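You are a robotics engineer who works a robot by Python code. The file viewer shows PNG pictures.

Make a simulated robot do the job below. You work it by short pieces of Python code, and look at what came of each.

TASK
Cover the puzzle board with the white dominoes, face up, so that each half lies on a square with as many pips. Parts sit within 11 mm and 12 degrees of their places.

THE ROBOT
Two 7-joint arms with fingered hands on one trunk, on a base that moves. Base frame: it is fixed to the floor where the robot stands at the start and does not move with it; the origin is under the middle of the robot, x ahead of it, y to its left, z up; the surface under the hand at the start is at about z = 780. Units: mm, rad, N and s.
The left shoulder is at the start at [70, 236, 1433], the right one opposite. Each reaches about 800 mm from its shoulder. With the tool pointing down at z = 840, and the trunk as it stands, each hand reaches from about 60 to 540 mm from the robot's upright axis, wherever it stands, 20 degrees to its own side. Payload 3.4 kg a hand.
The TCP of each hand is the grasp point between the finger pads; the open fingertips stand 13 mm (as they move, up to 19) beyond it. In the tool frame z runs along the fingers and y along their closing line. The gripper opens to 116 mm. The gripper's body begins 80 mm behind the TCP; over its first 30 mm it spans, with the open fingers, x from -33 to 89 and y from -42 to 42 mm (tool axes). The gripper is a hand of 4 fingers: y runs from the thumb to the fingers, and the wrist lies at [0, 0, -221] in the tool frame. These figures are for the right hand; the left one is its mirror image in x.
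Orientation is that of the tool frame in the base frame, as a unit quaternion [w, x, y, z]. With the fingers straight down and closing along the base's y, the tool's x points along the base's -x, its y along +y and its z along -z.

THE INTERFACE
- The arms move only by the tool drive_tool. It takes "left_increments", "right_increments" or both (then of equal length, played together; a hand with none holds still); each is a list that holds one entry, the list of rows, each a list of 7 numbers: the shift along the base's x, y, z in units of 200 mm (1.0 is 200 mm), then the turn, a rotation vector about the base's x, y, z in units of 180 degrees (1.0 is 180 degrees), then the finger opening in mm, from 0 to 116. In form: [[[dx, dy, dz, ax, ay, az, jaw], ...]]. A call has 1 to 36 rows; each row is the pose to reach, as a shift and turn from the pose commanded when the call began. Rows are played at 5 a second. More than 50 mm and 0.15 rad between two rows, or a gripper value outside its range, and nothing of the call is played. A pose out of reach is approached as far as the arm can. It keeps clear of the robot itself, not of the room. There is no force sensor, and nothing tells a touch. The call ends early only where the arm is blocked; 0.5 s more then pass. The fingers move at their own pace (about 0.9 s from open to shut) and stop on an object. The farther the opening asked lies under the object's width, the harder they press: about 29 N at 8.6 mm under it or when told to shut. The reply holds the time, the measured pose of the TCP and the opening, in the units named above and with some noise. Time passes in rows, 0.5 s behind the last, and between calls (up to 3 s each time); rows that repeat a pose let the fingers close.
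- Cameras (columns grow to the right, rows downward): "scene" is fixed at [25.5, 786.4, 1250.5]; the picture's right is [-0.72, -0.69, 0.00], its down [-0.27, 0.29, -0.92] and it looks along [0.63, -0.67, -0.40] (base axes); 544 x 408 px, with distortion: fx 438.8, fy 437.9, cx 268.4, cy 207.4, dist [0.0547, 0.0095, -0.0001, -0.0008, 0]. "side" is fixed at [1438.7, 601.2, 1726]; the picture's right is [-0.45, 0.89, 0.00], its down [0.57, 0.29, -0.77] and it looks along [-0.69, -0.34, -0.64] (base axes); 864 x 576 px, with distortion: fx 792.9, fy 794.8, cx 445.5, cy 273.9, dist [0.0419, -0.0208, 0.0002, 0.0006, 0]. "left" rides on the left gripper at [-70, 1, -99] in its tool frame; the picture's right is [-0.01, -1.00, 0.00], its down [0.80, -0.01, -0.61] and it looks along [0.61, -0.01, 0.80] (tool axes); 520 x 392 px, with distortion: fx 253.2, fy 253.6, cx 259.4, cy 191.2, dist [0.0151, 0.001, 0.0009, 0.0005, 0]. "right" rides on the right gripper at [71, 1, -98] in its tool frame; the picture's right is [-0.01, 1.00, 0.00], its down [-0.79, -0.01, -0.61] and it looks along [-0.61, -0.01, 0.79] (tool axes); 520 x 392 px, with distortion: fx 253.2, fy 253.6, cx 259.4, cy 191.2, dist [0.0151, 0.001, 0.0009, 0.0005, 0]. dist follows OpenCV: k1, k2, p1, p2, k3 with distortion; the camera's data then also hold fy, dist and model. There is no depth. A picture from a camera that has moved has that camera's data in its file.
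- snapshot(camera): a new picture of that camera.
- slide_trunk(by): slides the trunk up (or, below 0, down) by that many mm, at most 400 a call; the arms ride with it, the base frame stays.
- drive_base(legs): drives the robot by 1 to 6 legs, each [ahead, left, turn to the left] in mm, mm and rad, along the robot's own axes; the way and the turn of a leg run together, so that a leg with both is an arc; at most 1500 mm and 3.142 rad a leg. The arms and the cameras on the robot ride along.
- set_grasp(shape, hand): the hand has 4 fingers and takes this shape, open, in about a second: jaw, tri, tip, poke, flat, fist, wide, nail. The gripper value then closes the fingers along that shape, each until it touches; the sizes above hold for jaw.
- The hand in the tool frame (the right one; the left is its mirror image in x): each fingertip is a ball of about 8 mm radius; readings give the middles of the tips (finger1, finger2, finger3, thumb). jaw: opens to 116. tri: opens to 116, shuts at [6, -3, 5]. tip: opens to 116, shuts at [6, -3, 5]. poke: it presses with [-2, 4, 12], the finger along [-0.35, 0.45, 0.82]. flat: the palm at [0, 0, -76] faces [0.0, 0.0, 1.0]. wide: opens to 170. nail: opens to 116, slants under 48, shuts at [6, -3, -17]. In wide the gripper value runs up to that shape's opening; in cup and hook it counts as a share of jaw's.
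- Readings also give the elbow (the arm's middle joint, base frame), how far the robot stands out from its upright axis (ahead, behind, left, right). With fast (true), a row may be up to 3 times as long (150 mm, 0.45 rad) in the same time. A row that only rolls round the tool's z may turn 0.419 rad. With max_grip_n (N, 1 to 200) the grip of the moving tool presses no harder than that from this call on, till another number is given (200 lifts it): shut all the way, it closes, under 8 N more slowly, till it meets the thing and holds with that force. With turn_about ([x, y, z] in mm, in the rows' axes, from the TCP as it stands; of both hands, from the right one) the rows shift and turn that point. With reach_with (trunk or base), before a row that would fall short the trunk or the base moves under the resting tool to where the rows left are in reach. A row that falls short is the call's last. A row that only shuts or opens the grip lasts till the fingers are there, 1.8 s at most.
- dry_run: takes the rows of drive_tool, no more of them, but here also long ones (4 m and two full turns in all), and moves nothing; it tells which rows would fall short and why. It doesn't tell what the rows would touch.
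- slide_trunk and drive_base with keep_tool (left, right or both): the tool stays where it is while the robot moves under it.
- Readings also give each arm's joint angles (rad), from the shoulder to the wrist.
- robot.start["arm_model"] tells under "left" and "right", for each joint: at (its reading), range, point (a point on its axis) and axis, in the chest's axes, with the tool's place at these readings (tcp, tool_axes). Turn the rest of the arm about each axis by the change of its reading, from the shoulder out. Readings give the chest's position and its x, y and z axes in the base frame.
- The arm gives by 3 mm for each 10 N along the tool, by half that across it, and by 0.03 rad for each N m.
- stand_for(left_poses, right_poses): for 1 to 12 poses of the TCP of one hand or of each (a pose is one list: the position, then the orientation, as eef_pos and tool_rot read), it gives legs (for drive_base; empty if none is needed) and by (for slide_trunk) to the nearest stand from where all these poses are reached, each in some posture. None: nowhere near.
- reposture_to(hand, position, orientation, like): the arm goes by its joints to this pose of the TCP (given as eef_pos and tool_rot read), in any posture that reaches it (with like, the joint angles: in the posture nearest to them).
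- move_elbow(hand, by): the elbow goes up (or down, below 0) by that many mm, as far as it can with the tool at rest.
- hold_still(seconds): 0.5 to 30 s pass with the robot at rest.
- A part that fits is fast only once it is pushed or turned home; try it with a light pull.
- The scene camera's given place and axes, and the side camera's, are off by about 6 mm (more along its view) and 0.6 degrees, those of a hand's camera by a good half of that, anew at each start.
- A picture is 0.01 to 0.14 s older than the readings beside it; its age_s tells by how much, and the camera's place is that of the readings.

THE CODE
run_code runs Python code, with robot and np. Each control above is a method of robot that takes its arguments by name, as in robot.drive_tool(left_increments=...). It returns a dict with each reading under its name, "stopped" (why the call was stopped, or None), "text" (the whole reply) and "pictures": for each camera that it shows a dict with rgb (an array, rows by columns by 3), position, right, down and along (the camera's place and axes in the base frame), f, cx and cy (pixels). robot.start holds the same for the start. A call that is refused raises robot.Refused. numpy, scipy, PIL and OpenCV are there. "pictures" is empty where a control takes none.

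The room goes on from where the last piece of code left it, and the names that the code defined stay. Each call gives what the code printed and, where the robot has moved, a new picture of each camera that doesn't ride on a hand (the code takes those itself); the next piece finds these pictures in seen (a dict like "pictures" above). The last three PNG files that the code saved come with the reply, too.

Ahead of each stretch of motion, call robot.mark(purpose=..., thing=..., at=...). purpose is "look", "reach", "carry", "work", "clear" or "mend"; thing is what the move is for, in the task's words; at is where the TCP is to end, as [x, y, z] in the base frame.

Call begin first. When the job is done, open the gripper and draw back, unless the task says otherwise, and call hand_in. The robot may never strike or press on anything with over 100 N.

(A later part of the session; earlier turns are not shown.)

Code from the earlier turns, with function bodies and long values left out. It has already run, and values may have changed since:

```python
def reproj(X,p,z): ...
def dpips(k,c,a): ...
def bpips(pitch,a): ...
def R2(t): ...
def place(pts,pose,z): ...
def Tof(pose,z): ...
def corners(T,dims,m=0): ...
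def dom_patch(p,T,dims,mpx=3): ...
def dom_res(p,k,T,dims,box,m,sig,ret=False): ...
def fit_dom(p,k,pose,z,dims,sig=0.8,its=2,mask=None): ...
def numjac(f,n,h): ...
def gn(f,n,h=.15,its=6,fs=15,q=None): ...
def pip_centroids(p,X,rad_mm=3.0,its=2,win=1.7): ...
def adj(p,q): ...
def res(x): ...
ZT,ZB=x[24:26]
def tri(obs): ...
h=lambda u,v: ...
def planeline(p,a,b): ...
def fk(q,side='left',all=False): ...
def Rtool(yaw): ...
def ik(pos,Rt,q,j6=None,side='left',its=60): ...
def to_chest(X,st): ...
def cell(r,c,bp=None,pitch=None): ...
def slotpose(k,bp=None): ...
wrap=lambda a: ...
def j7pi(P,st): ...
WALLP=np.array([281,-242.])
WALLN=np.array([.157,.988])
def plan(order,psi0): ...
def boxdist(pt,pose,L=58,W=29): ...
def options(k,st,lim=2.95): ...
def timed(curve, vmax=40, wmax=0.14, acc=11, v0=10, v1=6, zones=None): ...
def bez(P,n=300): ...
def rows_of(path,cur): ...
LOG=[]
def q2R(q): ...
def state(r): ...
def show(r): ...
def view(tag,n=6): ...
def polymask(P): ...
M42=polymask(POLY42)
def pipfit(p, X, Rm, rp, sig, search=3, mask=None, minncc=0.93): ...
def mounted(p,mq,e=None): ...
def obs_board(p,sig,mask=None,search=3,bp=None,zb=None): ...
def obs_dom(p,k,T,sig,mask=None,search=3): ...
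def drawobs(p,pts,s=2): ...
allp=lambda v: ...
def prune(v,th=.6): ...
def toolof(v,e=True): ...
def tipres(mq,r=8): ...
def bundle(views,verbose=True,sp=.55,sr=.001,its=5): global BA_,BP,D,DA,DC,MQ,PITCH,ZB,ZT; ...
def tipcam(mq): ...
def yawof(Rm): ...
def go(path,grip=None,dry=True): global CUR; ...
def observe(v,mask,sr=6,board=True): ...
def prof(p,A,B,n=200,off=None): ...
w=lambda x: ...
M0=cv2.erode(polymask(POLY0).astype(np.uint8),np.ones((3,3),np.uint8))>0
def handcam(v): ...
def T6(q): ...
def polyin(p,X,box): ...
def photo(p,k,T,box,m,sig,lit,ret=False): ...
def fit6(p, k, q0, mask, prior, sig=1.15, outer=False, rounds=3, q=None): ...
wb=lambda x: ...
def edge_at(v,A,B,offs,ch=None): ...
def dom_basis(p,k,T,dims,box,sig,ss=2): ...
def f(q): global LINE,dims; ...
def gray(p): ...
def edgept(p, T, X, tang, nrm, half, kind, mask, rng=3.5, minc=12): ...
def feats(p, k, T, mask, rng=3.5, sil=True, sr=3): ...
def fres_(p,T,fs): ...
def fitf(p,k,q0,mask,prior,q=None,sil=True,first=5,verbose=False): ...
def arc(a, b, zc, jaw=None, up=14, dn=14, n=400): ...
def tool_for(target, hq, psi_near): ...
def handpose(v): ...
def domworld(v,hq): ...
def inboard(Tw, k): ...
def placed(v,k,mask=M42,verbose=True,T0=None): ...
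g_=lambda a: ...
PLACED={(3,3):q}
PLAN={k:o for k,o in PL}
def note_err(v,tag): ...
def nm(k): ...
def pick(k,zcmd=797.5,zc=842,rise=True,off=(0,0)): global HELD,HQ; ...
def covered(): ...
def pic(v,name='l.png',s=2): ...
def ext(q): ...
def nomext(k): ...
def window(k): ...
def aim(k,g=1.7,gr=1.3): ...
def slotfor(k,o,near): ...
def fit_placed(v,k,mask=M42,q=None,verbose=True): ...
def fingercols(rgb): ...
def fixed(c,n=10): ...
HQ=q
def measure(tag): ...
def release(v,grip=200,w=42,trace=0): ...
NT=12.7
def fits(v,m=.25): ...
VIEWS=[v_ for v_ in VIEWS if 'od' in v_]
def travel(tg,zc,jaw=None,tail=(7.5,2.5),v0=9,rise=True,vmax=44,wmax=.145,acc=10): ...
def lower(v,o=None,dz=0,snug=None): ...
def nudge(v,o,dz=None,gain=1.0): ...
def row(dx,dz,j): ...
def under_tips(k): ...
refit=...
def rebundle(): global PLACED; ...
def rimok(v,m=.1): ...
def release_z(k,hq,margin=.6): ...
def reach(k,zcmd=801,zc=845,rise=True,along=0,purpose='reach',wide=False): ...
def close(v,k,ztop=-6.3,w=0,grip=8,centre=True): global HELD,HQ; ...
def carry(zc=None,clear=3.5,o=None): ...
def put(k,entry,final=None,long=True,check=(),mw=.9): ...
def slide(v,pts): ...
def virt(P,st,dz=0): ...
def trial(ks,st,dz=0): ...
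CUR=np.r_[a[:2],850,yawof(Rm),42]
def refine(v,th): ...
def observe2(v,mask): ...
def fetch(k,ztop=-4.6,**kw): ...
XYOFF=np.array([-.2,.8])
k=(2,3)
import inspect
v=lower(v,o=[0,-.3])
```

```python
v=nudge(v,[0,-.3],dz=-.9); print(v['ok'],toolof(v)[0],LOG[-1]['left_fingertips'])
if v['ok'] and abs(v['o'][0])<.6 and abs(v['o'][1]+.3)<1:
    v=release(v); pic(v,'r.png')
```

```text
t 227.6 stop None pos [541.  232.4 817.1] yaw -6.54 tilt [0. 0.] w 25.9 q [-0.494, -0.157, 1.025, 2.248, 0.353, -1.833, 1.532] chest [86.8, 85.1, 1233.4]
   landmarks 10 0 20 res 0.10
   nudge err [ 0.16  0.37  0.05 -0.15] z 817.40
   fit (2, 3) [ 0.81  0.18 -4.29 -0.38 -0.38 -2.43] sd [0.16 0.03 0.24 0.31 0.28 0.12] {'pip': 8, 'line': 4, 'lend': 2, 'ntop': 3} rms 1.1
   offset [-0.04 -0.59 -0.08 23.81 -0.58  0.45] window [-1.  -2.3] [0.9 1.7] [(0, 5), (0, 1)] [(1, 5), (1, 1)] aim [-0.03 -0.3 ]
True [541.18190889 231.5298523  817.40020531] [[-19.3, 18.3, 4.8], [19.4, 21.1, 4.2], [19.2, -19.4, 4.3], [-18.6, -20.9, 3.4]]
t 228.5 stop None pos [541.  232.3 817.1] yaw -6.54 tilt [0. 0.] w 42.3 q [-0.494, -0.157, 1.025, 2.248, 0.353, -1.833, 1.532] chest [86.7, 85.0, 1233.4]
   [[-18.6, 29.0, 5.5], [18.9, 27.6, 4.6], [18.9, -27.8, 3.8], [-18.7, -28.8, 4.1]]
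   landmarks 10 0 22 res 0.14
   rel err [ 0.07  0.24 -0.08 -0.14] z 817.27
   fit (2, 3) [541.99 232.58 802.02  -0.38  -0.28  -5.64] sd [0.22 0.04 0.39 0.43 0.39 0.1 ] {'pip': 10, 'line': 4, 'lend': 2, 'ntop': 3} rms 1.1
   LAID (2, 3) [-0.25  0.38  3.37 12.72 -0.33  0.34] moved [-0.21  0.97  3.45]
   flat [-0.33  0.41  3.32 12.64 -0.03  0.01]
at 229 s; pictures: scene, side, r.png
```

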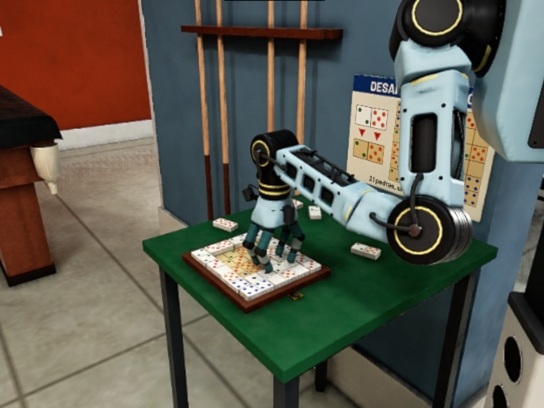

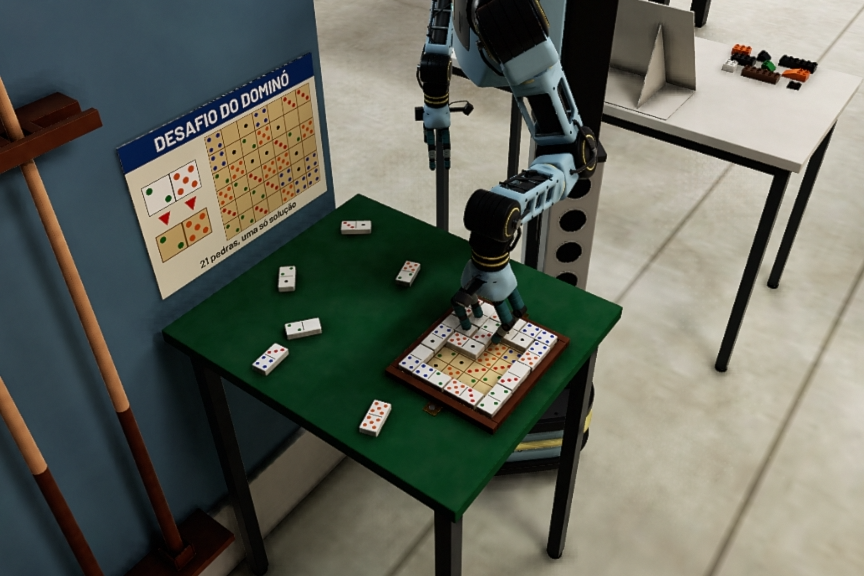

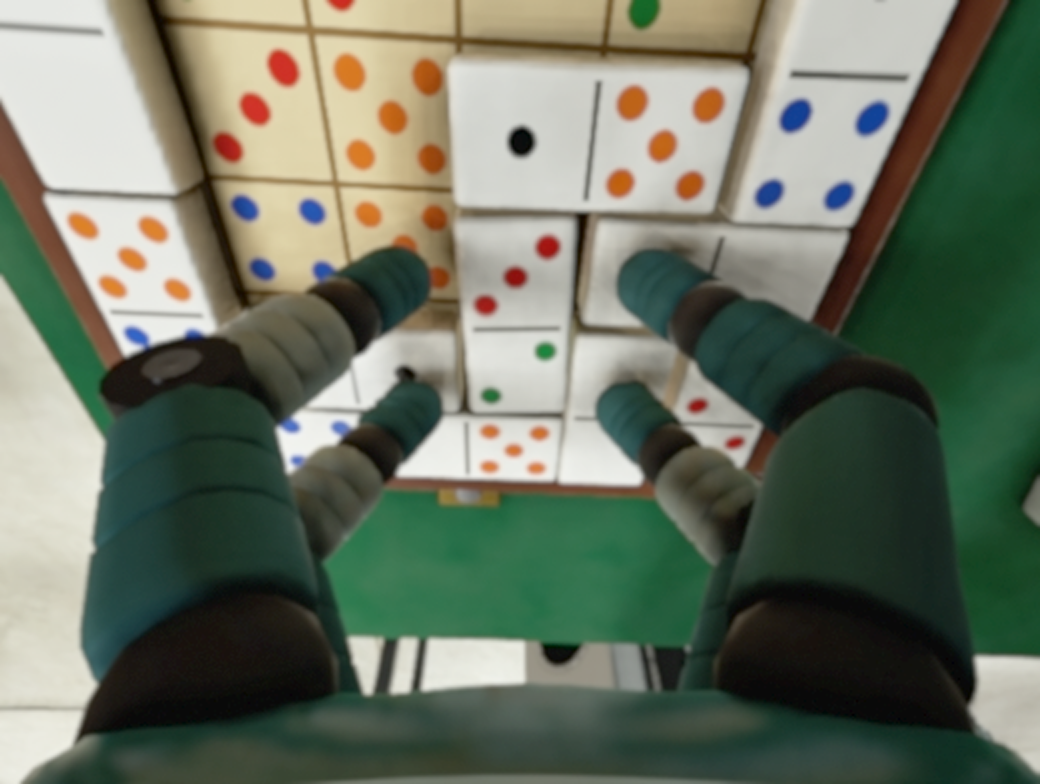

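```python
refit(v,[(1,5),(1,1),(4,5),(0,3),(0,5),(1,4),(0,1)],mask=M42)
for kk in [(5,5),(3,4),(1,2),(0,2),(1,3),(2,5)]:
    lo,hi,wl,wh=window(kk); print(kk,np.round(lo,1),np.round(hi,1),wl,wh)
k=(5,5); v=fetch(k,ztop=-4.8); pic(v,'g.png'); print(HQ)
```

```text
now (1, 5) [-0.57  1.92  0.99] 18 [0.03 0.02 0.08]
   unseen (1, 1)
   now (4, 5) [-0.3   0.97 -0.17] 16 [0.05 0.1  0.14]
   unseen (0, 3)
   now (0, 5) [ 0.9  -1.26  0.31] 16 [0.12 0.04 0.23]
   now (1, 4) [-1.68 -0.19  0.59] 14 [0.03 0.07 0.13]
   unseen (0, 1)
(5, 5) [-2.9  0.2] [60.8 31.3] [(1, 1), (1, 5)] [(3, 5), (0, 3)]
(3, 4) [ -2.9 -29.8] [60.8  1.3] [(1, 1), (1, 5)] [(3, 5), (0, 3)]
(1, 2) [-2.1 -0.9] [ 1.  91.3] [(1, 5), (0, 4)] [(2, 4), (0, 3)]
(0, 2) [-62.9 -90.9] [0.8 1.3] [(1, 1), (0, 4)] [(3, 5), (0, 3)]
(1, 3) [ -2.1 -31.9] [30.8 31.3] [(1, 5), (1, 4)] [(3, 5), (0, 3)]
(2, 5) [-32.1 -30.9] [ 0.8 32.8] [(1, 5), (0, 4)] [(3, 5), (2, 2)]
t 232.1 stop None pos [778.5 152.9 795.5] yaw 7.11 tilt [-0.01  0.23] w 42.5 q [0.19, 0.459, 0.798, 1.241, 0.169, -1.705, 1.812] chest [88.4, 83.2, 1235.1]
  rows 13
   landmarks 1 1 14 res 0.13
   at err [ 0.42  0.47 -1.21  0.01] z 797.06
   fit (5, 5) [ -0.42   0.74  -4.77  -0.02   0.04 180.07] sd [0.13 0.02 0.18 0.15 0.14 0.07] {'pip': 20, 'line': 4, 'lend': 2, 'ntop': 3, 'far': 3, 'side': 10} rms 1.3
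t 233.9 stop None pos [777.2 154.  798.2] yaw 7.11 tilt [-0.12  0.11] w 26.0 q [0.19, 0.459, 0.798, 1.243, 0.169, -1.709, 1.812] chest [88.4, 83.2, 1235.0]
   [[-19.4, 18.0, 3.8], [18.4, 20.7, 4.3], [18.9, -19.6, 4.5], [-18.4, -20.8, 4.3]]
   landmarks 1 1 16 res 0.13
   grip err [ 0.06  0.79 -0.48 -0.02] z 797.82
   fit (5, 5) [  0.03  -0.4   -4.75  -0.29  -0.9  178.52] sd [0.16 0.02 0.24 0.29 0.24 0.07] {'pip': 18, 'line': 4, 'lend': 2, 'ntop': 3, 'far': 3, 'side': 6} rms 1.7
[ 0.02944881 -0.40377912 -4.74818669 -0.00502097 -0.01569798  3.11548713]
at 234 s; pictures: scene, side, g.png
```

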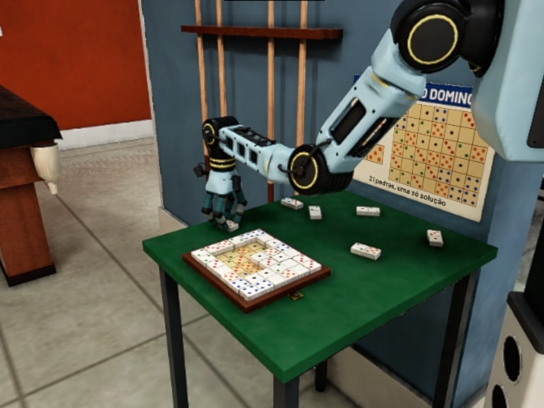

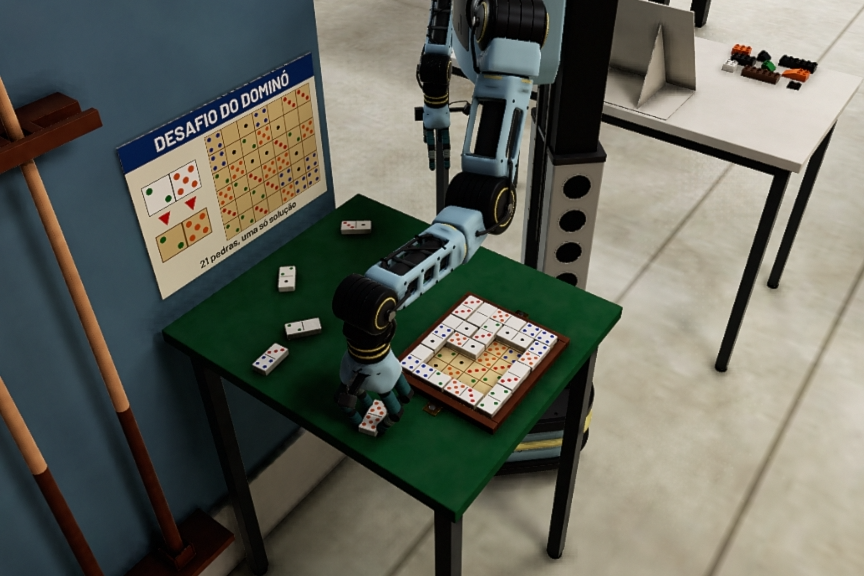

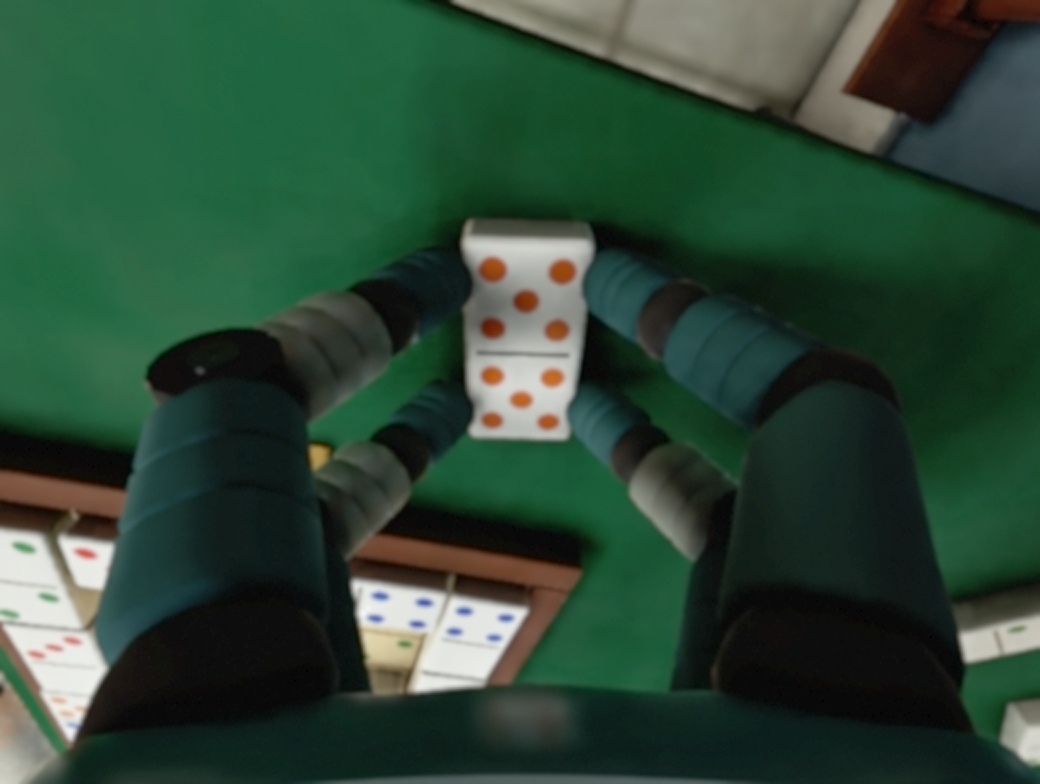

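```python
v=carry(o=np.array([-1.2,2.0])); pic(v,'h.png'); print(v['ok'],toolof(v)[0])
mk=M0.copy(); mk[100:226,224:304]=False; refit(v,[(1,5),(2,3),(1,1),(4,5),(0,3)],mask=mk); print(window(k))
```

```text
t 238.1 stop None pos [576.8 260.  822.9] yaw -7.45 tilt [ 0.11 -0.12] w 25.8 q [-0.436, -0.028, 1.114, 2.115, 0.396, -1.864, 1.461] chest [86.0, 84.2, 1234.5]
  rows 14 [[-19.4, 18.0, 3.8], [18.4, 20.7, 4.3], [18.9, -19.6, 4.5], [-18.4, -20.8, 4.3]]
   landmarks 8 0 20 res 0.16
   hover err [ 1.26  0.3  -1.06 -0.01] z 821.89
   fit (5, 5) [  0.07  -0.47  -5.05  -0.66  -1.42 178.45] sd [0.13 0.02 0.19 0.29 0.22 0.07] {'pip': 20, 'line': 4, 'lend': 2, 'ntop': 2} rms 1.7
   offset [ 0.54  1.58 -0.06 27.54 -1.55  0.73] window [-2.9  0.2] [60.8 31.3] [(1, 1), (1, 5)] [(3, 5), (0, 3)] aim [-1.18  1.86]
True [577.1470119  259.1277766  821.88516406]
   now (1, 5) [-0.58  1.76  1.28] 9 [0.08 0.05 0.23]
   unseen (2, 3)
   unseen (1, 1)
   unseen (4, 5)
   now (0, 3) [-1.74 -0.64  0.2 ] 12 [0.03 0.06 0.13]
(array([-2.88442681,  0.07254546]), array([60.78332497, 31.26438561]), [(1, 1), (2, 3)], [(3, 5), (0, 3)])
at 238 s; pictures: scene, side, h.png
```

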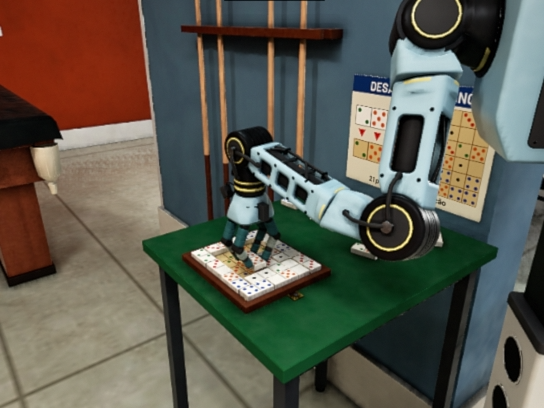

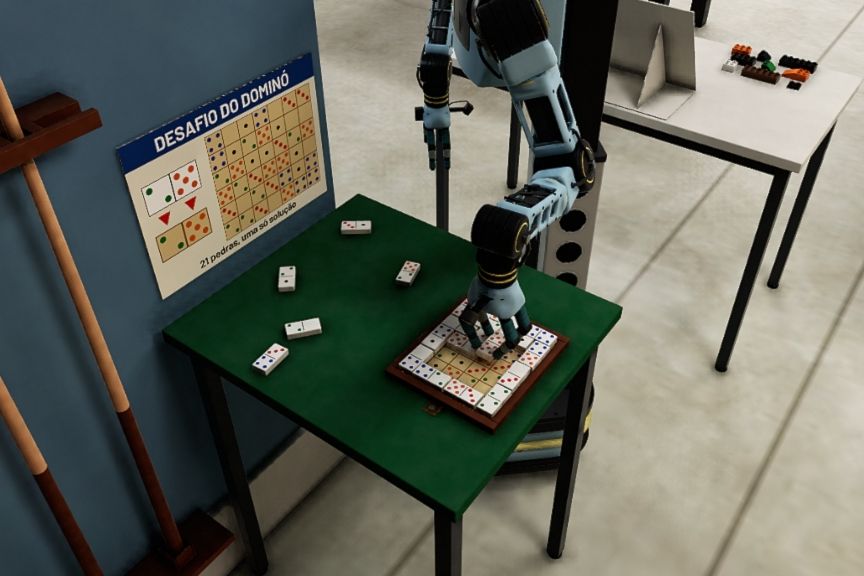

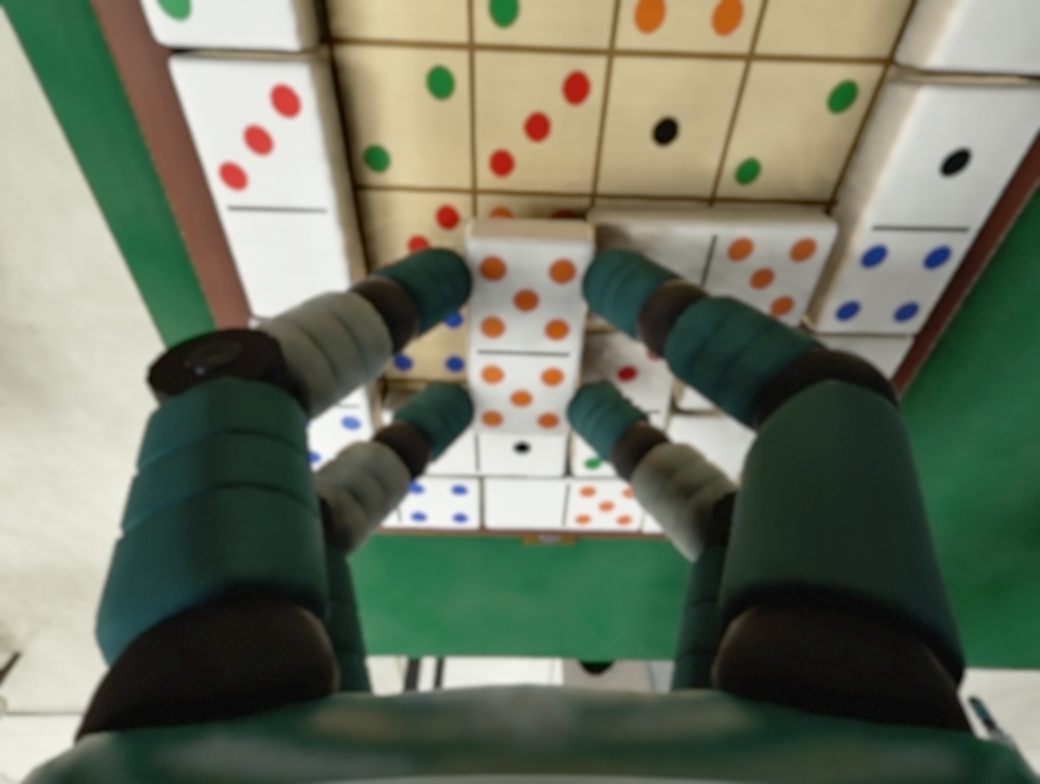

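```python
v=slide(v,[(-1.0,1.9,819.8),(-1.0,1.9,817.4),(-1.0,1.0,817.3),(-1.0,-.3,817.3),(-1.0,-1.4,817.3)]); pic(v,'d.png'); print(v['ok'],toolof(v)[0],LOG[-1]['left_fingertips'])
refit(v,[(1,5),(2,3),(1,4)],mask=mk,shift=(0,-2)); print(window(k))
```

```text
t 239.5 stop None pos [574.4 258.7 817.2] yaw -7.34 tilt [ 0.11 -0.12] w 25.8 q [-0.438, -0.042, 1.103, 2.115, 0.387, -1.848, 1.461] chest [86.0, 84.2, 1234.5]
   landmarks 9 0 20 res 0.13
   down err [ 0.64  1.12 -1.35 -0.04] z 817.01
   fit (5, 5) [  0.04  -0.46  -5.1   -0.68  -1.42 178.46] sd [0.13 0.02 0.19 0.28 0.21 0.07] {'pip': 20, 'line': 4, 'lend': 2, 'ntop': 3} rms 1.7
   offset [-1.77 -0.68 -0.03 22.61 -1.57  0.72] window [-2.9  0.1] [60.8 31.3] [(1, 1), (2, 3)] [(3, 5), (0, 3)] aim [-1.18  1.77]
True [574.53629863 257.2380195  817.00814165] [[-19.4, 18.0, 3.8], [18.4, 20.7, 4.3], [18.9, -19.6, 4.5], [-18.4, -20.8, 4.3]]
   now (1, 5) [-0.63  1.    0.52] 9 [0.08 0.05 0.23]
   unseen (2, 3)
   now (1, 4) [-1.49 -0.24  0.47] 16 [0.05 0.08 0.12]
(array([-2.88442681,  0.07254546]), array([60.78332497, 31.26438561]), [(1, 1), (2, 3)], [(3, 5), (0, 3)])
at 239 s; pictures: scene, side, d.png
```

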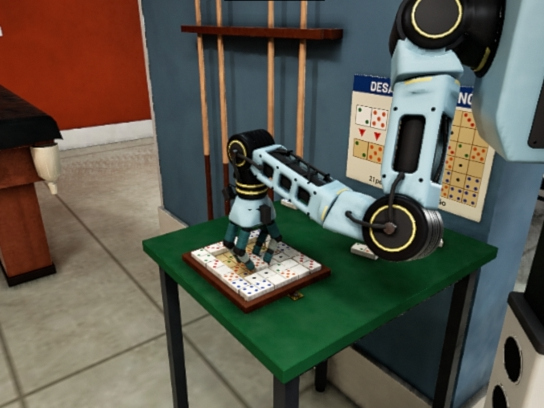

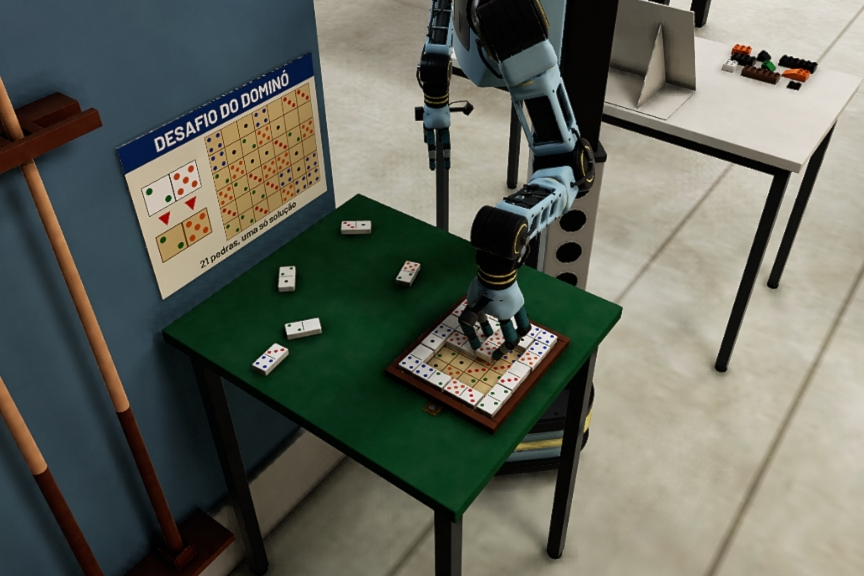

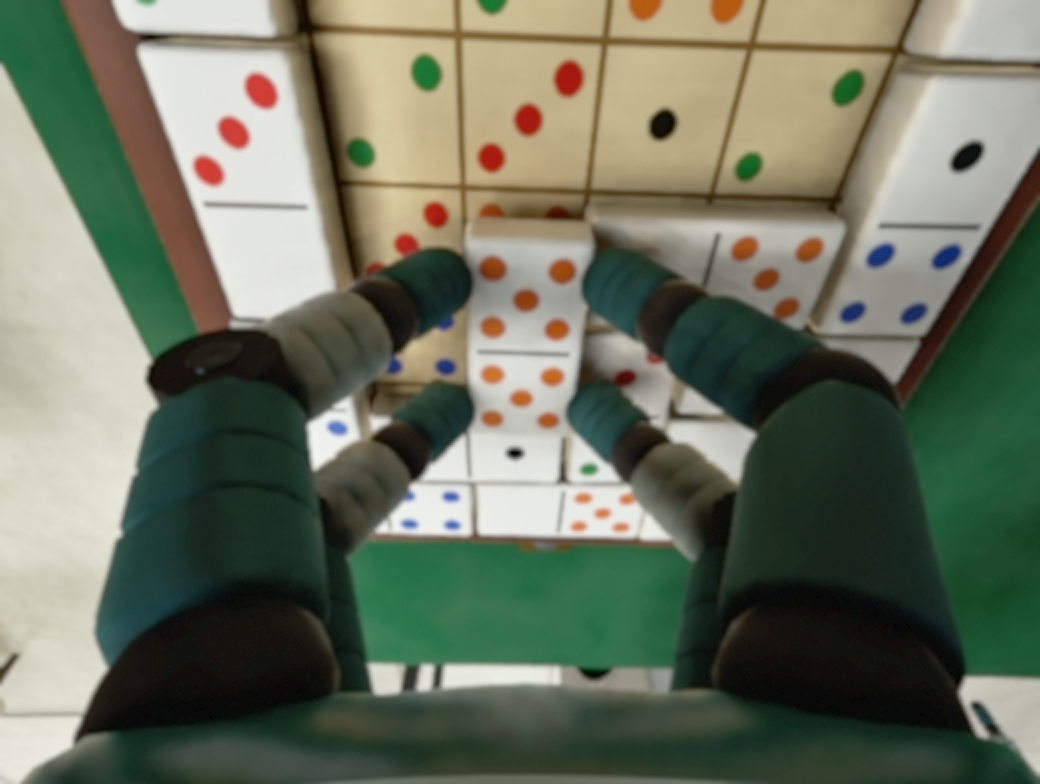

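```python
v=nudge(v,[-1.3,-1.9],dz=.4); print(v['ok'],toolof(v)[0],LOG[-1]['left_fingertips'])
refit(v,[(1,5),(1,4)],mask=mk,shift=(0,-1.5))
if v['ok'] and v['o'][0]>-2.4 and toolof(v)[0][2]>816.9:
    v=release(v); pic(v,'r.png'); refit(v,[(1,5),(2,3),(0,3),(4,5),(1,1),(1,4)],shift=(0,-1))
    for kk in [(3,4),(1,2),(0,2),(1,3),(2,5)]:
        lo,hi,wl,wh=window(kk); print(kk,np.round(lo,1),np.round(hi,1),wl,wh)
```

```text
t 239.9 stop None pos [573.5 255.8 819. ] yaw -7.45 tilt [ 0.23 -0.01] w 25.8 q [-0.436, -0.042, 1.101, 2.121, 0.386, -1.854, 1.464] chest [86.0, 84.2, 1234.5]
   landmarks 9 0 19 res 0.12
   nudge err [ 0.37  0.8  -0.73 -0.08] z 818.03
   fit (5, 5) [  0.05  -0.46  -5.1   -0.67  -1.44 178.46] sd [0.13 0.02 0.2  0.28 0.21 0.07] {'pip': 20, 'line': 4, 'lend': 2, 'ntop': 3} rms 1.8
   offset [-1.5  -2.25 -0.04 23.63 -1.63  0.7 ] window [-2.9  0.1] [60.8 31.3] [(1, 1), (2, 3)] [(3, 5), (0, 3)] aim [-1.18  1.77]
True [574.53310439 255.64572382 818.0291021 ] [[-19.4, 18.0, 3.8], [18.4, 20.7, 4.3], [18.9, -19.6, 4.5], [-18.4, -20.8, 4.3]]
   now (1, 5) [-0.62 -0.47 -0.  ] 9 [0.08 0.05 0.24]
   now (1, 4) [-1.48 -0.3   0.45] 16 [0.05 0.08 0.11]
t 240.9 stop None pos [573.5 255.6 819.1] yaw -7.45 tilt [ 0.22 -0.13] w 41.9 q [-0.436, -0.042, 1.101, 2.121, 0.386, -1.854, 1.464] chest [85.9, 84.1, 1234.5]
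   [[-19.2, 28.9, 4.6], [18.9, 27.7, 5.2], [18.8, -29.0, 5.0], [-18.8, -28.2, 3.4]]
   landmarks 12 0 20 res 0.13
   rel err [ 0.22  0.37 -0.49 -0.07] z 818.27
   fit (5, 5) [575.45 254.69 802.57  -0.16  -0.57 171.05] sd [0.15 0.02 0.25 0.34 0.25 0.07] {'pip': 20, 'line': 4, 'lend': 2, 'ntop': 2} rms 1.3
   LAID (5, 5) [-0.64 -2.52  0.04 13.27 -0.59  0.07] moved [ 0.86 -0.27  0.08]
   flat [-1.   -2.53  0.02 12.72 -0.02 -0.  ]
   now (1, 5) [-0.75 -0.93  0.14] 7 [0.09 0.06 0.25]
   now (2, 3) [-0.39 -1.21  0.53] 7 [0.1  0.04 0.12]
   now (0, 3) [-1.77 -0.62  0.27] 12 [0.03 0.07 0.13]
   unseen (4, 5)
   now (1, 1) [-1.08 -0.33  0.31] 8 [0.16 0.04 0.38]
   now (1, 4) [-1.48 -0.33  0.5 ] 16 [0.05 0.09 0.12]
(3, 4) [-2.9 -4.5] [60.8  1.2] [(1, 1), (5, 5)] [(3, 5), (0, 3)]
(1, 2) [-2.7 -0.9] [ 1.  91.2] [(1, 5), (0, 4)] [(2, 4), (0, 3)]
(0, 2) [-62.9 -90.9] [0.8 1.2] [(1, 1), (0, 4)] [(3, 5), (0, 3)]
(1, 3) [ -2.7 -32.1] [30.8 31.2] [(1, 5), (1, 4)] [(3, 5), (0, 3)]
(2, 5) [-32.7 -30.9] [ 0.8 32.8] [(1, 5), (0, 4)] [(3, 5), (2, 2)]
at 241 s; pictures: scene, side, r.png
```

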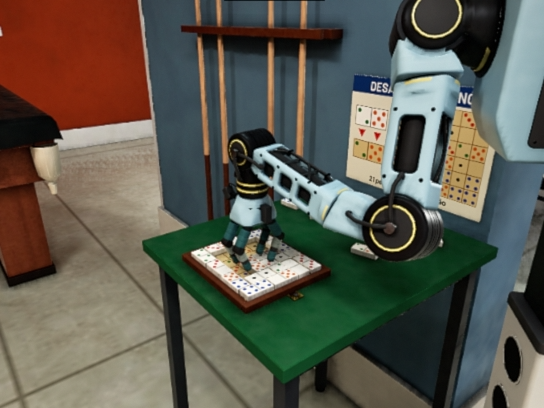

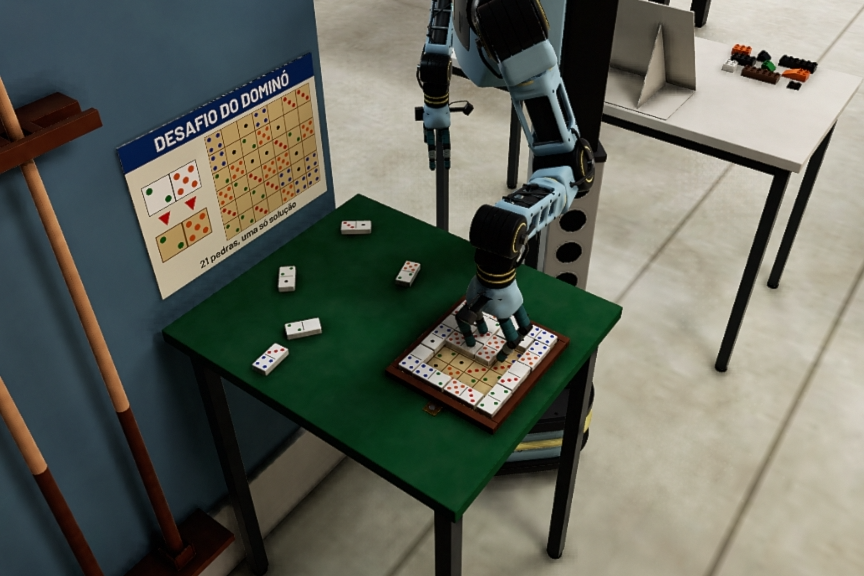

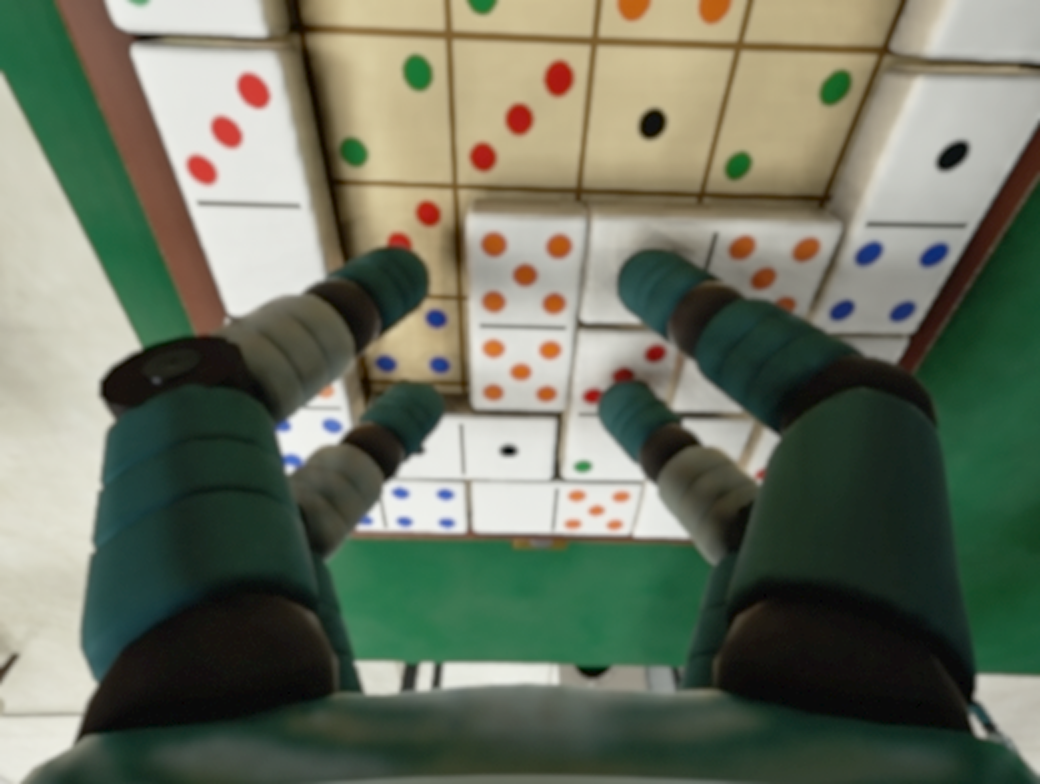

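```python
k=(3,4); v=fetch(k,ztop=-4.5); pic(v,'g.png'); print(HQ)
```

```text
t 245.0 stop None pos [748.1 -64.4 797.7] yaw -4.01 tilt [0.12 0.11] w 42.0 q [0.529, 0.272, 0.41, 1.065, 0.01, -1.651, 1.988] chest [87.6, 82.7, 1234.6]
  rows 15
   landmarks 0 2 2 res 0.03
   at err [ 1.21 -0.86 -1.69 -0.14] z 796.58
   fit (3, 4) [-1.57  1.54 -4.04 -0.06 -0.1   0.2 ] sd [0.12 0.02 0.18 0.16 0.16 0.08] {'pip': 14, 'line': 4, 'lend': 2, 'ntop': 3, 'far': 3, 'side': 10} rms 1.1
t 246.4 stop None pos [746.6 -62.9 798.5] yaw -4.01 tilt [0.12 0.11] w 26.4 q [0.515, 0.267, 0.414, 1.093, 0.012, -1.665, 1.988] chest [87.7, 82.7, 1234.6]
   [[-18.5, 20.0, 3.5], [19.2, 20.0, 3.8], [18.9, -18.3, 5.1], [-19.1, -20.6, 3.5]]
   landmarks 0 2 2 res 0.03
   grip err [ 0.38 -0.53 -0.26 -0.19] z 798.47
   fit (3, 4) [ 1.57  0.22 -5.44  0.14 -0.13 -0.73] sd [0.22 0.03 0.34 0.34 0.29 0.12] {'pip': 10, 'line': 4, 'lend': 2, 'ntop': 3, 'far': 3, 'side': 7} rms 1.4
[ 1.56709974  0.22279274 -5.43953858  0.00248412 -0.00234535 -0.01280861]
at 246 s; pictures: scene, side, g.png
```

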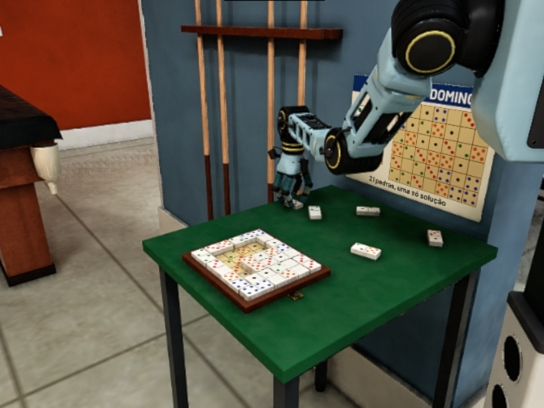

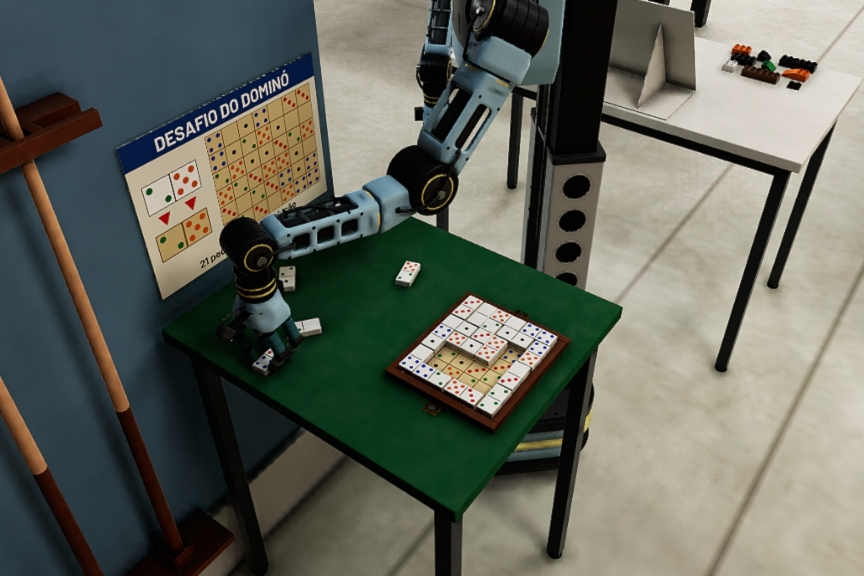

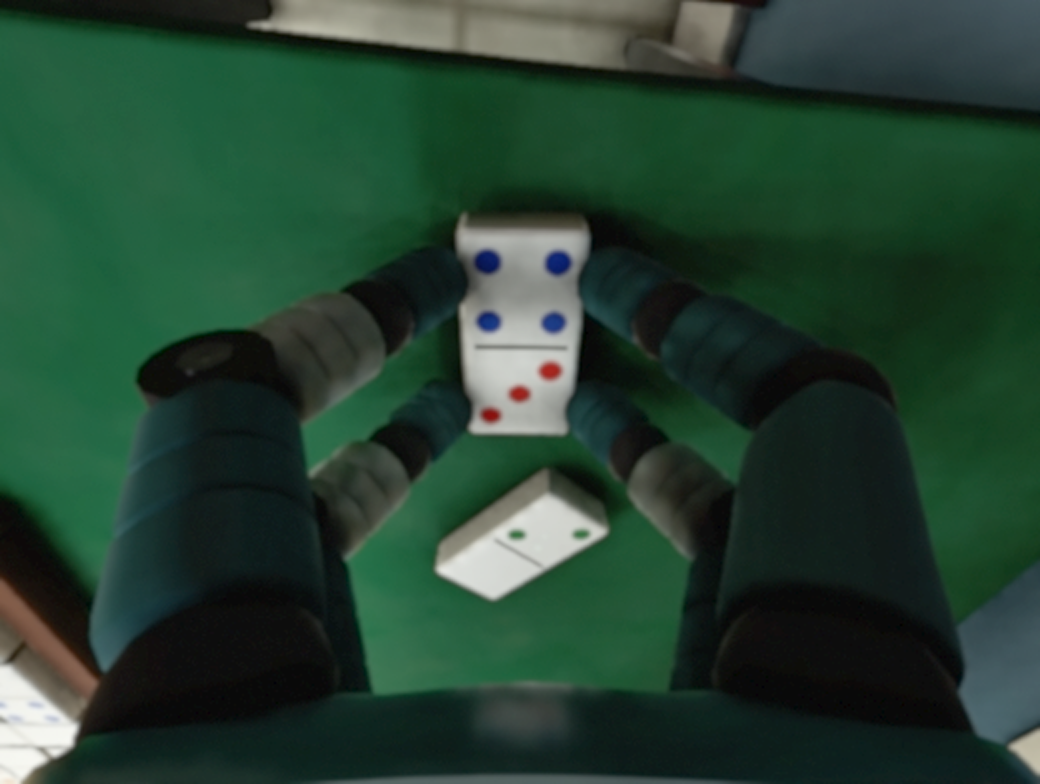

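```python
for p in VIEWS:
    if p['tag'].startswith(('grip','hover')) and 'hq' in p: print(p['tag'],np.round(p['hq'][:3],2),np.round(np.degrees(p['hq'][3:5]),1),p['r']['left_width'],p['r']['left_fingertips'])
```

```text
hover00 [-0.09  0.98 -4.13] [0.1 0.7] 24.1 [[-18.3, 21.1, 4.7], [18.8, 19.9, 3.9], [18.5, -18.8, 3.5], [-19.4, -18.4, 4.0]]
hover05 [-1.41  0.67 -5.16] [-0.2 -0. ] 25.6 [[-19.5, 19.9, 3.5], [19.7, 20.5, 3.9], [18.8, -20.9, 4.2], [-19.1, -20.2, 3.9]]
hover05 [ 4.93 -0.25 -5.44] [-0.2 -0.4] 25.5 [[-19.0, 19.1, 4.0], [19.0, 18.3, 4.3], [19.1, -19.4, 3.4], [-18.8, -19.9, 4.2]]
hover44 [ -0.67  -0.47 -11.04] [ 0.1 -0.7] 0.0 [[-19.3, 5.2, 4.2], [19.2, 4.5, 5.0], [19.0, -6.9, 4.4], [-19.3, -6.8, 3.8]]
hover01 [ 0.28  0.43 -3.73] [-0.1  0.2] 25.1 [[-18.5, 20.1, 3.8], [19.3, 19.9, 3.7], [18.7, -18.2, 4.4], [-19.2, -18.8, 4.1]]
hover44 [-0.44  0.33 -3.47] [-0.1 -0.7] 24.7 [[-19.0, 19.9, 4.3], [18.4, 20.1, 3.1], [18.9, -19.6, 4.6], [-18.8, -19.4, 5.0]]
hover14 [ 0.21 -0.97 -3.98] [ 0.2 -0.7] 27.2 [[-19.1, 17.7, 4.0], [19.0, 18.6, 4.0], [19.7, -21.0, 3.6], [-19.3, -20.6, 4.2]]
hover45 [ 0.09 -0.   -3.79] [-0.5 -0.7] 25.4 [[-18.5, 19.9, 3.7], [18.3, 18.8, 3.8], [18.7, -20.3, 3.6], [-18.9, -20.0, 3.7]]
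hover03 [ 0.03  0.3  -4.52] [-0.3 -0.2] 24.5 [[-18.8, 19.9, 3.5], [19.0, 19.6, 4.1], [19.0, -20.0, 4.0], [-18.7, -18.6, 3.8]]
hover22 [ 0.15 -0.04 -4.4 ] [-1.3 -0.4] 24.5 [[-19.2, 19.0, 4.5], [18.5, 19.5, 4.9], [20.0, -19.7, 4.2], [-19.5, -20.1, 3.2]]
hover11 [-0.13 -0.58 -4.93] [-0.5 -0.3] 25.8 [[-19.1, 18.6, 3.4], [18.7, 19.3, 3.7], [19.4, -21.1, 4.3], [-19.6, -21.0, 3.9]]
hover15 [-0.55 -0.21 -3.7 ] [-0.2 -0.5] 24.0 [[-19.2, 19.4, 4.5], [18.6, 18.6, 4.5], [18.8, -20.0, 3.4], [-19.2, -19.7, 3.9]]
hover04 [ 0.18 -0.45 -4.33] [-0.  -0.2] 26.3 [[-19.5, 19.1, 3.7], [19.0, 19.6, 4.0], [18.5, -19.5, 3.8], [-19.4, -19.8, 4.1]]
hover24 [ 0.13  0.   -4.28] [-0. -1.] 24.8 [[-19.7, 19.3, 3.8], [19.1, 19.7, 4.4], [19.0, -18.8, 3.6], [-18.8, -20.3, 3.6]]
hover35 [ 1.07  0.49 -4.06] [-0.4 -0.1] 24.8 [[-19.1, 19.8, 4.3], [19.2, 20.2, 3.9], [19.2, -19.0, 4.2], [-18.4, -20.5, 3.3]]
hover23 [ 0.78  0.18 -4.33] [-0.4 -0.4] 25.9 [[-19.3, 18.3, 4.8], [19.4, 21.1, 4.2], [19.2, -19.4, 4.3], [-18.6, -20.9, 3.4]]
hover55 [ 0.07 -0.47 -5.05] [-0.7 -1.4] 25.8 [[-19.4, 18.0, 3.8], [18.4, 20.7, 4.3], [18.9, -19.6, 4.5], [-18.4, -20.8, 4.3]]
at 246 s; pictures: none, as the robot has not moved
```

```python
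robot.mark(purpose='reach',thing=nm(k),at=[748,-63,797])
a=CUR.copy(); a[4]=33
b=a.copy(); b[2]-=1.2; b[:2]+=R2(CUR[3])@[1.0,0]
c=b.copy(); c[4]=0
r=go([a,b,b,c],grip=8,dry=False); print(r['left_fingertips'])
v=view('grip%d%d'%k,8); observe2(v,M0); note_err(v,'grip')
HQ,sd,fs=fitf(handcam(v),k,[.5,0,-4.2,0,0,0],M0,[2,1.5,.8,.008,.008,.04],verbose=True); pic(v,'g.png'); print(HQ)
```

```text
t 248.6 stop None pos [747.8 -63.2 796.2] yaw -4.01 tilt [0.12 0.11] w 23.8 q [0.518, 0.271, 0.414, 1.08, 0.012, -1.658, 1.986] chest [87.7, 82.7, 1234.6]
[[-19.2, 20.6, 5.5], [18.0, 19.5, 4.9], [18.9, -18.3, 5.1], [-19.2, -18.9, 3.6]]
   landmarks 0 2 2 res 0.09
   grip err [ 0.45 -0.51 -0.61 -0.17] z 796.91
   fit (3, 4) [ 0.37  0.39 -3.82 -0.16 -0.01 -0.23] sd [0.2  0.03 0.29 0.34 0.26 0.1 ] {'pip': 12, 'line': 4, 'lend': 2, 'ntop': 3, 'far': 3, 'side': 5} rms 1.2
[ 0.36560398  0.39191927 -3.82304079 -0.00274044 -0.00020901 -0.00408952]
at 249 s; pictures: scene, side, g.png
```

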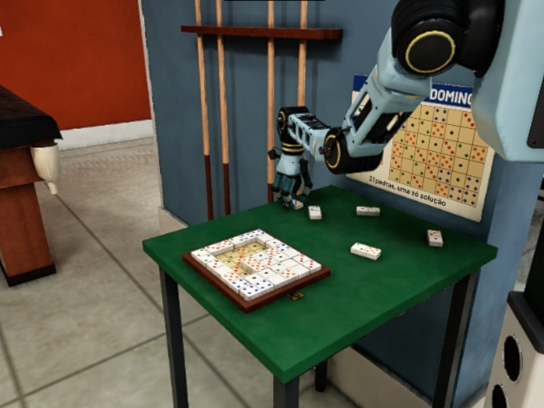

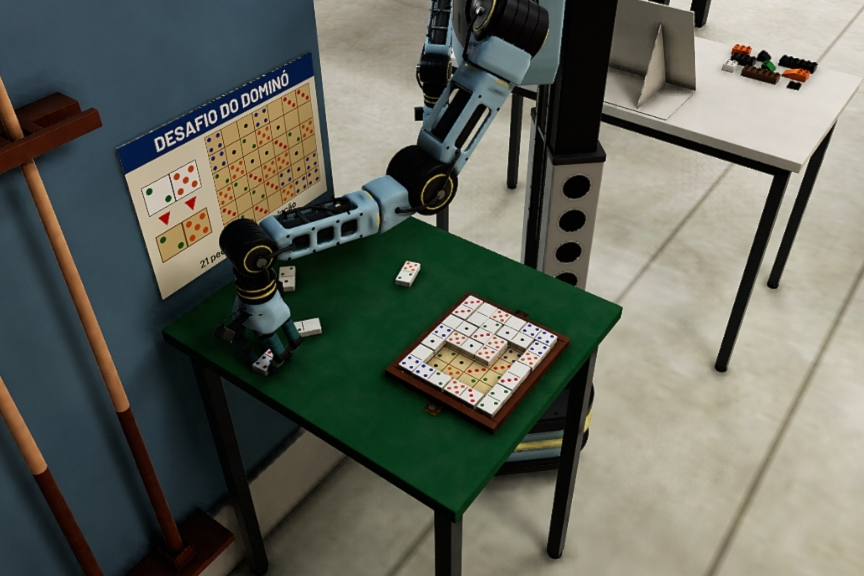

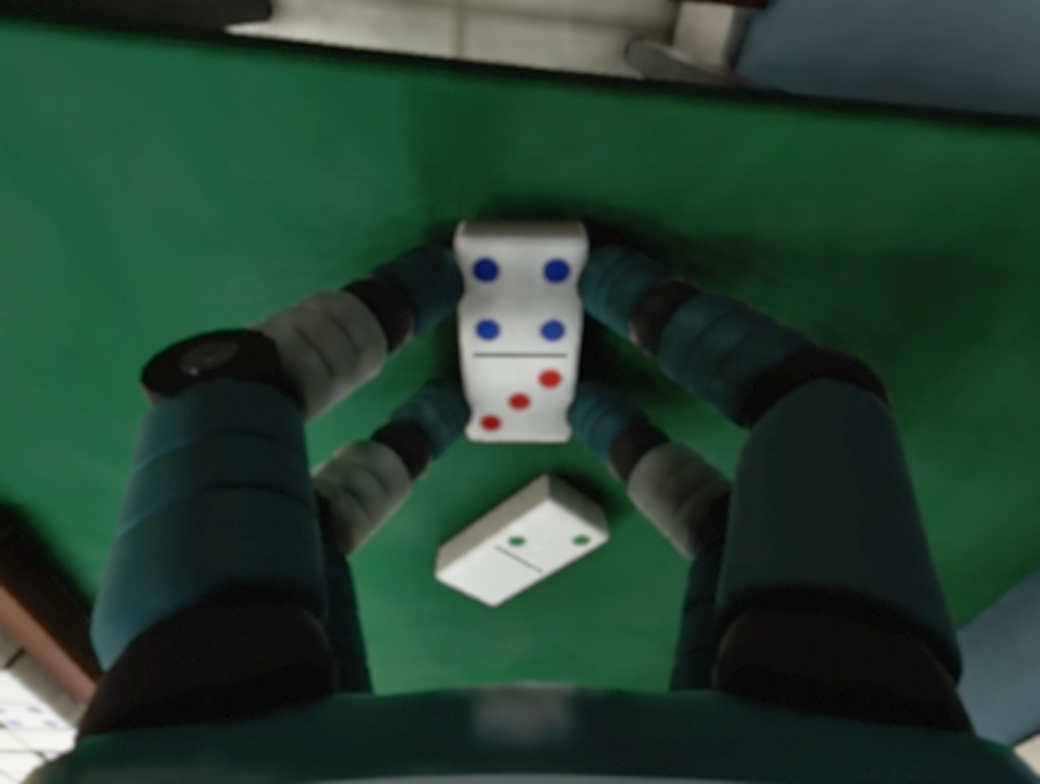

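```python
def wallclear(P):
    P=np.array(P); out=[]
    for p in P:
        pts=np.array([[x,y] for x in(-35,110) for y in(-48,48)])@R2(p[3]).T+p[:2]
        out.append(((pts-np.array(WALLP)[:2])@np.array(WALLN)[:2]).min())
    return np.round(out)
o=np.array([-1.3,-1.6]); psi=PLAN[k][1]; sp=slotfor(k,o,psi+HQ[5]); t=tool_for(sp,HQ,psi); z=ZB+NT+3.5+NT-HQ[2]
P=travel(np.r_[t[:2]-XYOFF,z,t[2],CUR[4]],z+18,jaw=CUR[4],v0=7,vmax=34,wmax=.142,acc=6); wc=wallclear(P); print(len(P),wc,WALLP,WALLN)
if wc.min()>20 and len(P)<=36:
    v=carry(o=o); pic(v,'h.png'); print(v['ok'],toolof(v)[0])
    refit(v,[(5,5),(1,1),(4,5),(0,3),(4,4)],mask=mk); print(window(k))
```

```text
30 [199. 199. 207. 210. 209. 210. 213. 217. 224. 232. 243. 256. 272. 290. 306. 315. 326. 340. 356. 374. 394. 417. 442. 466. 488. 505. 517. 519. 519. 519.] [ 281. -242.] [0.157 0.988]
t 255.7 stop None pos [579.8 284.3 820.1] yaw 171.28 tilt [-0.11  0.12] w 0.0 q [-0.871, 0.23, 0.977, 2.065, 0.799, -1.6, -1.395] chest [87.3, 85.9, 1233.2]
  rows 30 [[-18.6, 6.4, 4.2], [19.6, 4.7, 5.3], [18.7, -6.2, 5.2], [-18.4, -5.9, 3.6]]
   landmarks 0 0 27 res 0.25
   hover err [ 0.24 -0.12 -0.35  0.06] z 821.67
   offset [-0.73 -2.42  0.06 28.55  0.08 -0.2 ] window [-2.9 -4.5] [60.8  1.2] [(1, 1), (5, 5)] [(3, 5), (0, 3)] aim [-1.23 -1.64]
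False [580.55617647 284.72211109 821.66547456]
   now (5, 5) [-0.83 -2.78 -0.34] 5 [0.06 0.27 0.67]
   now (1, 1) [-1.29 -0.3   0.44] 10 [0.03 0.03 0.1 ]
   now (4, 5) [-0.4   1.05  0.07] 16 [0.04 0.04 0.1 ]
   unseen (0, 3)
   unseen (4, 4)
(array([-3.06344928, -4.61187056]), array([60.78332497,  1.24662823]), [(1, 1), (5, 5)], [(3, 5), (0, 3)])
at 256 s; pictures: scene, side, h.png
```

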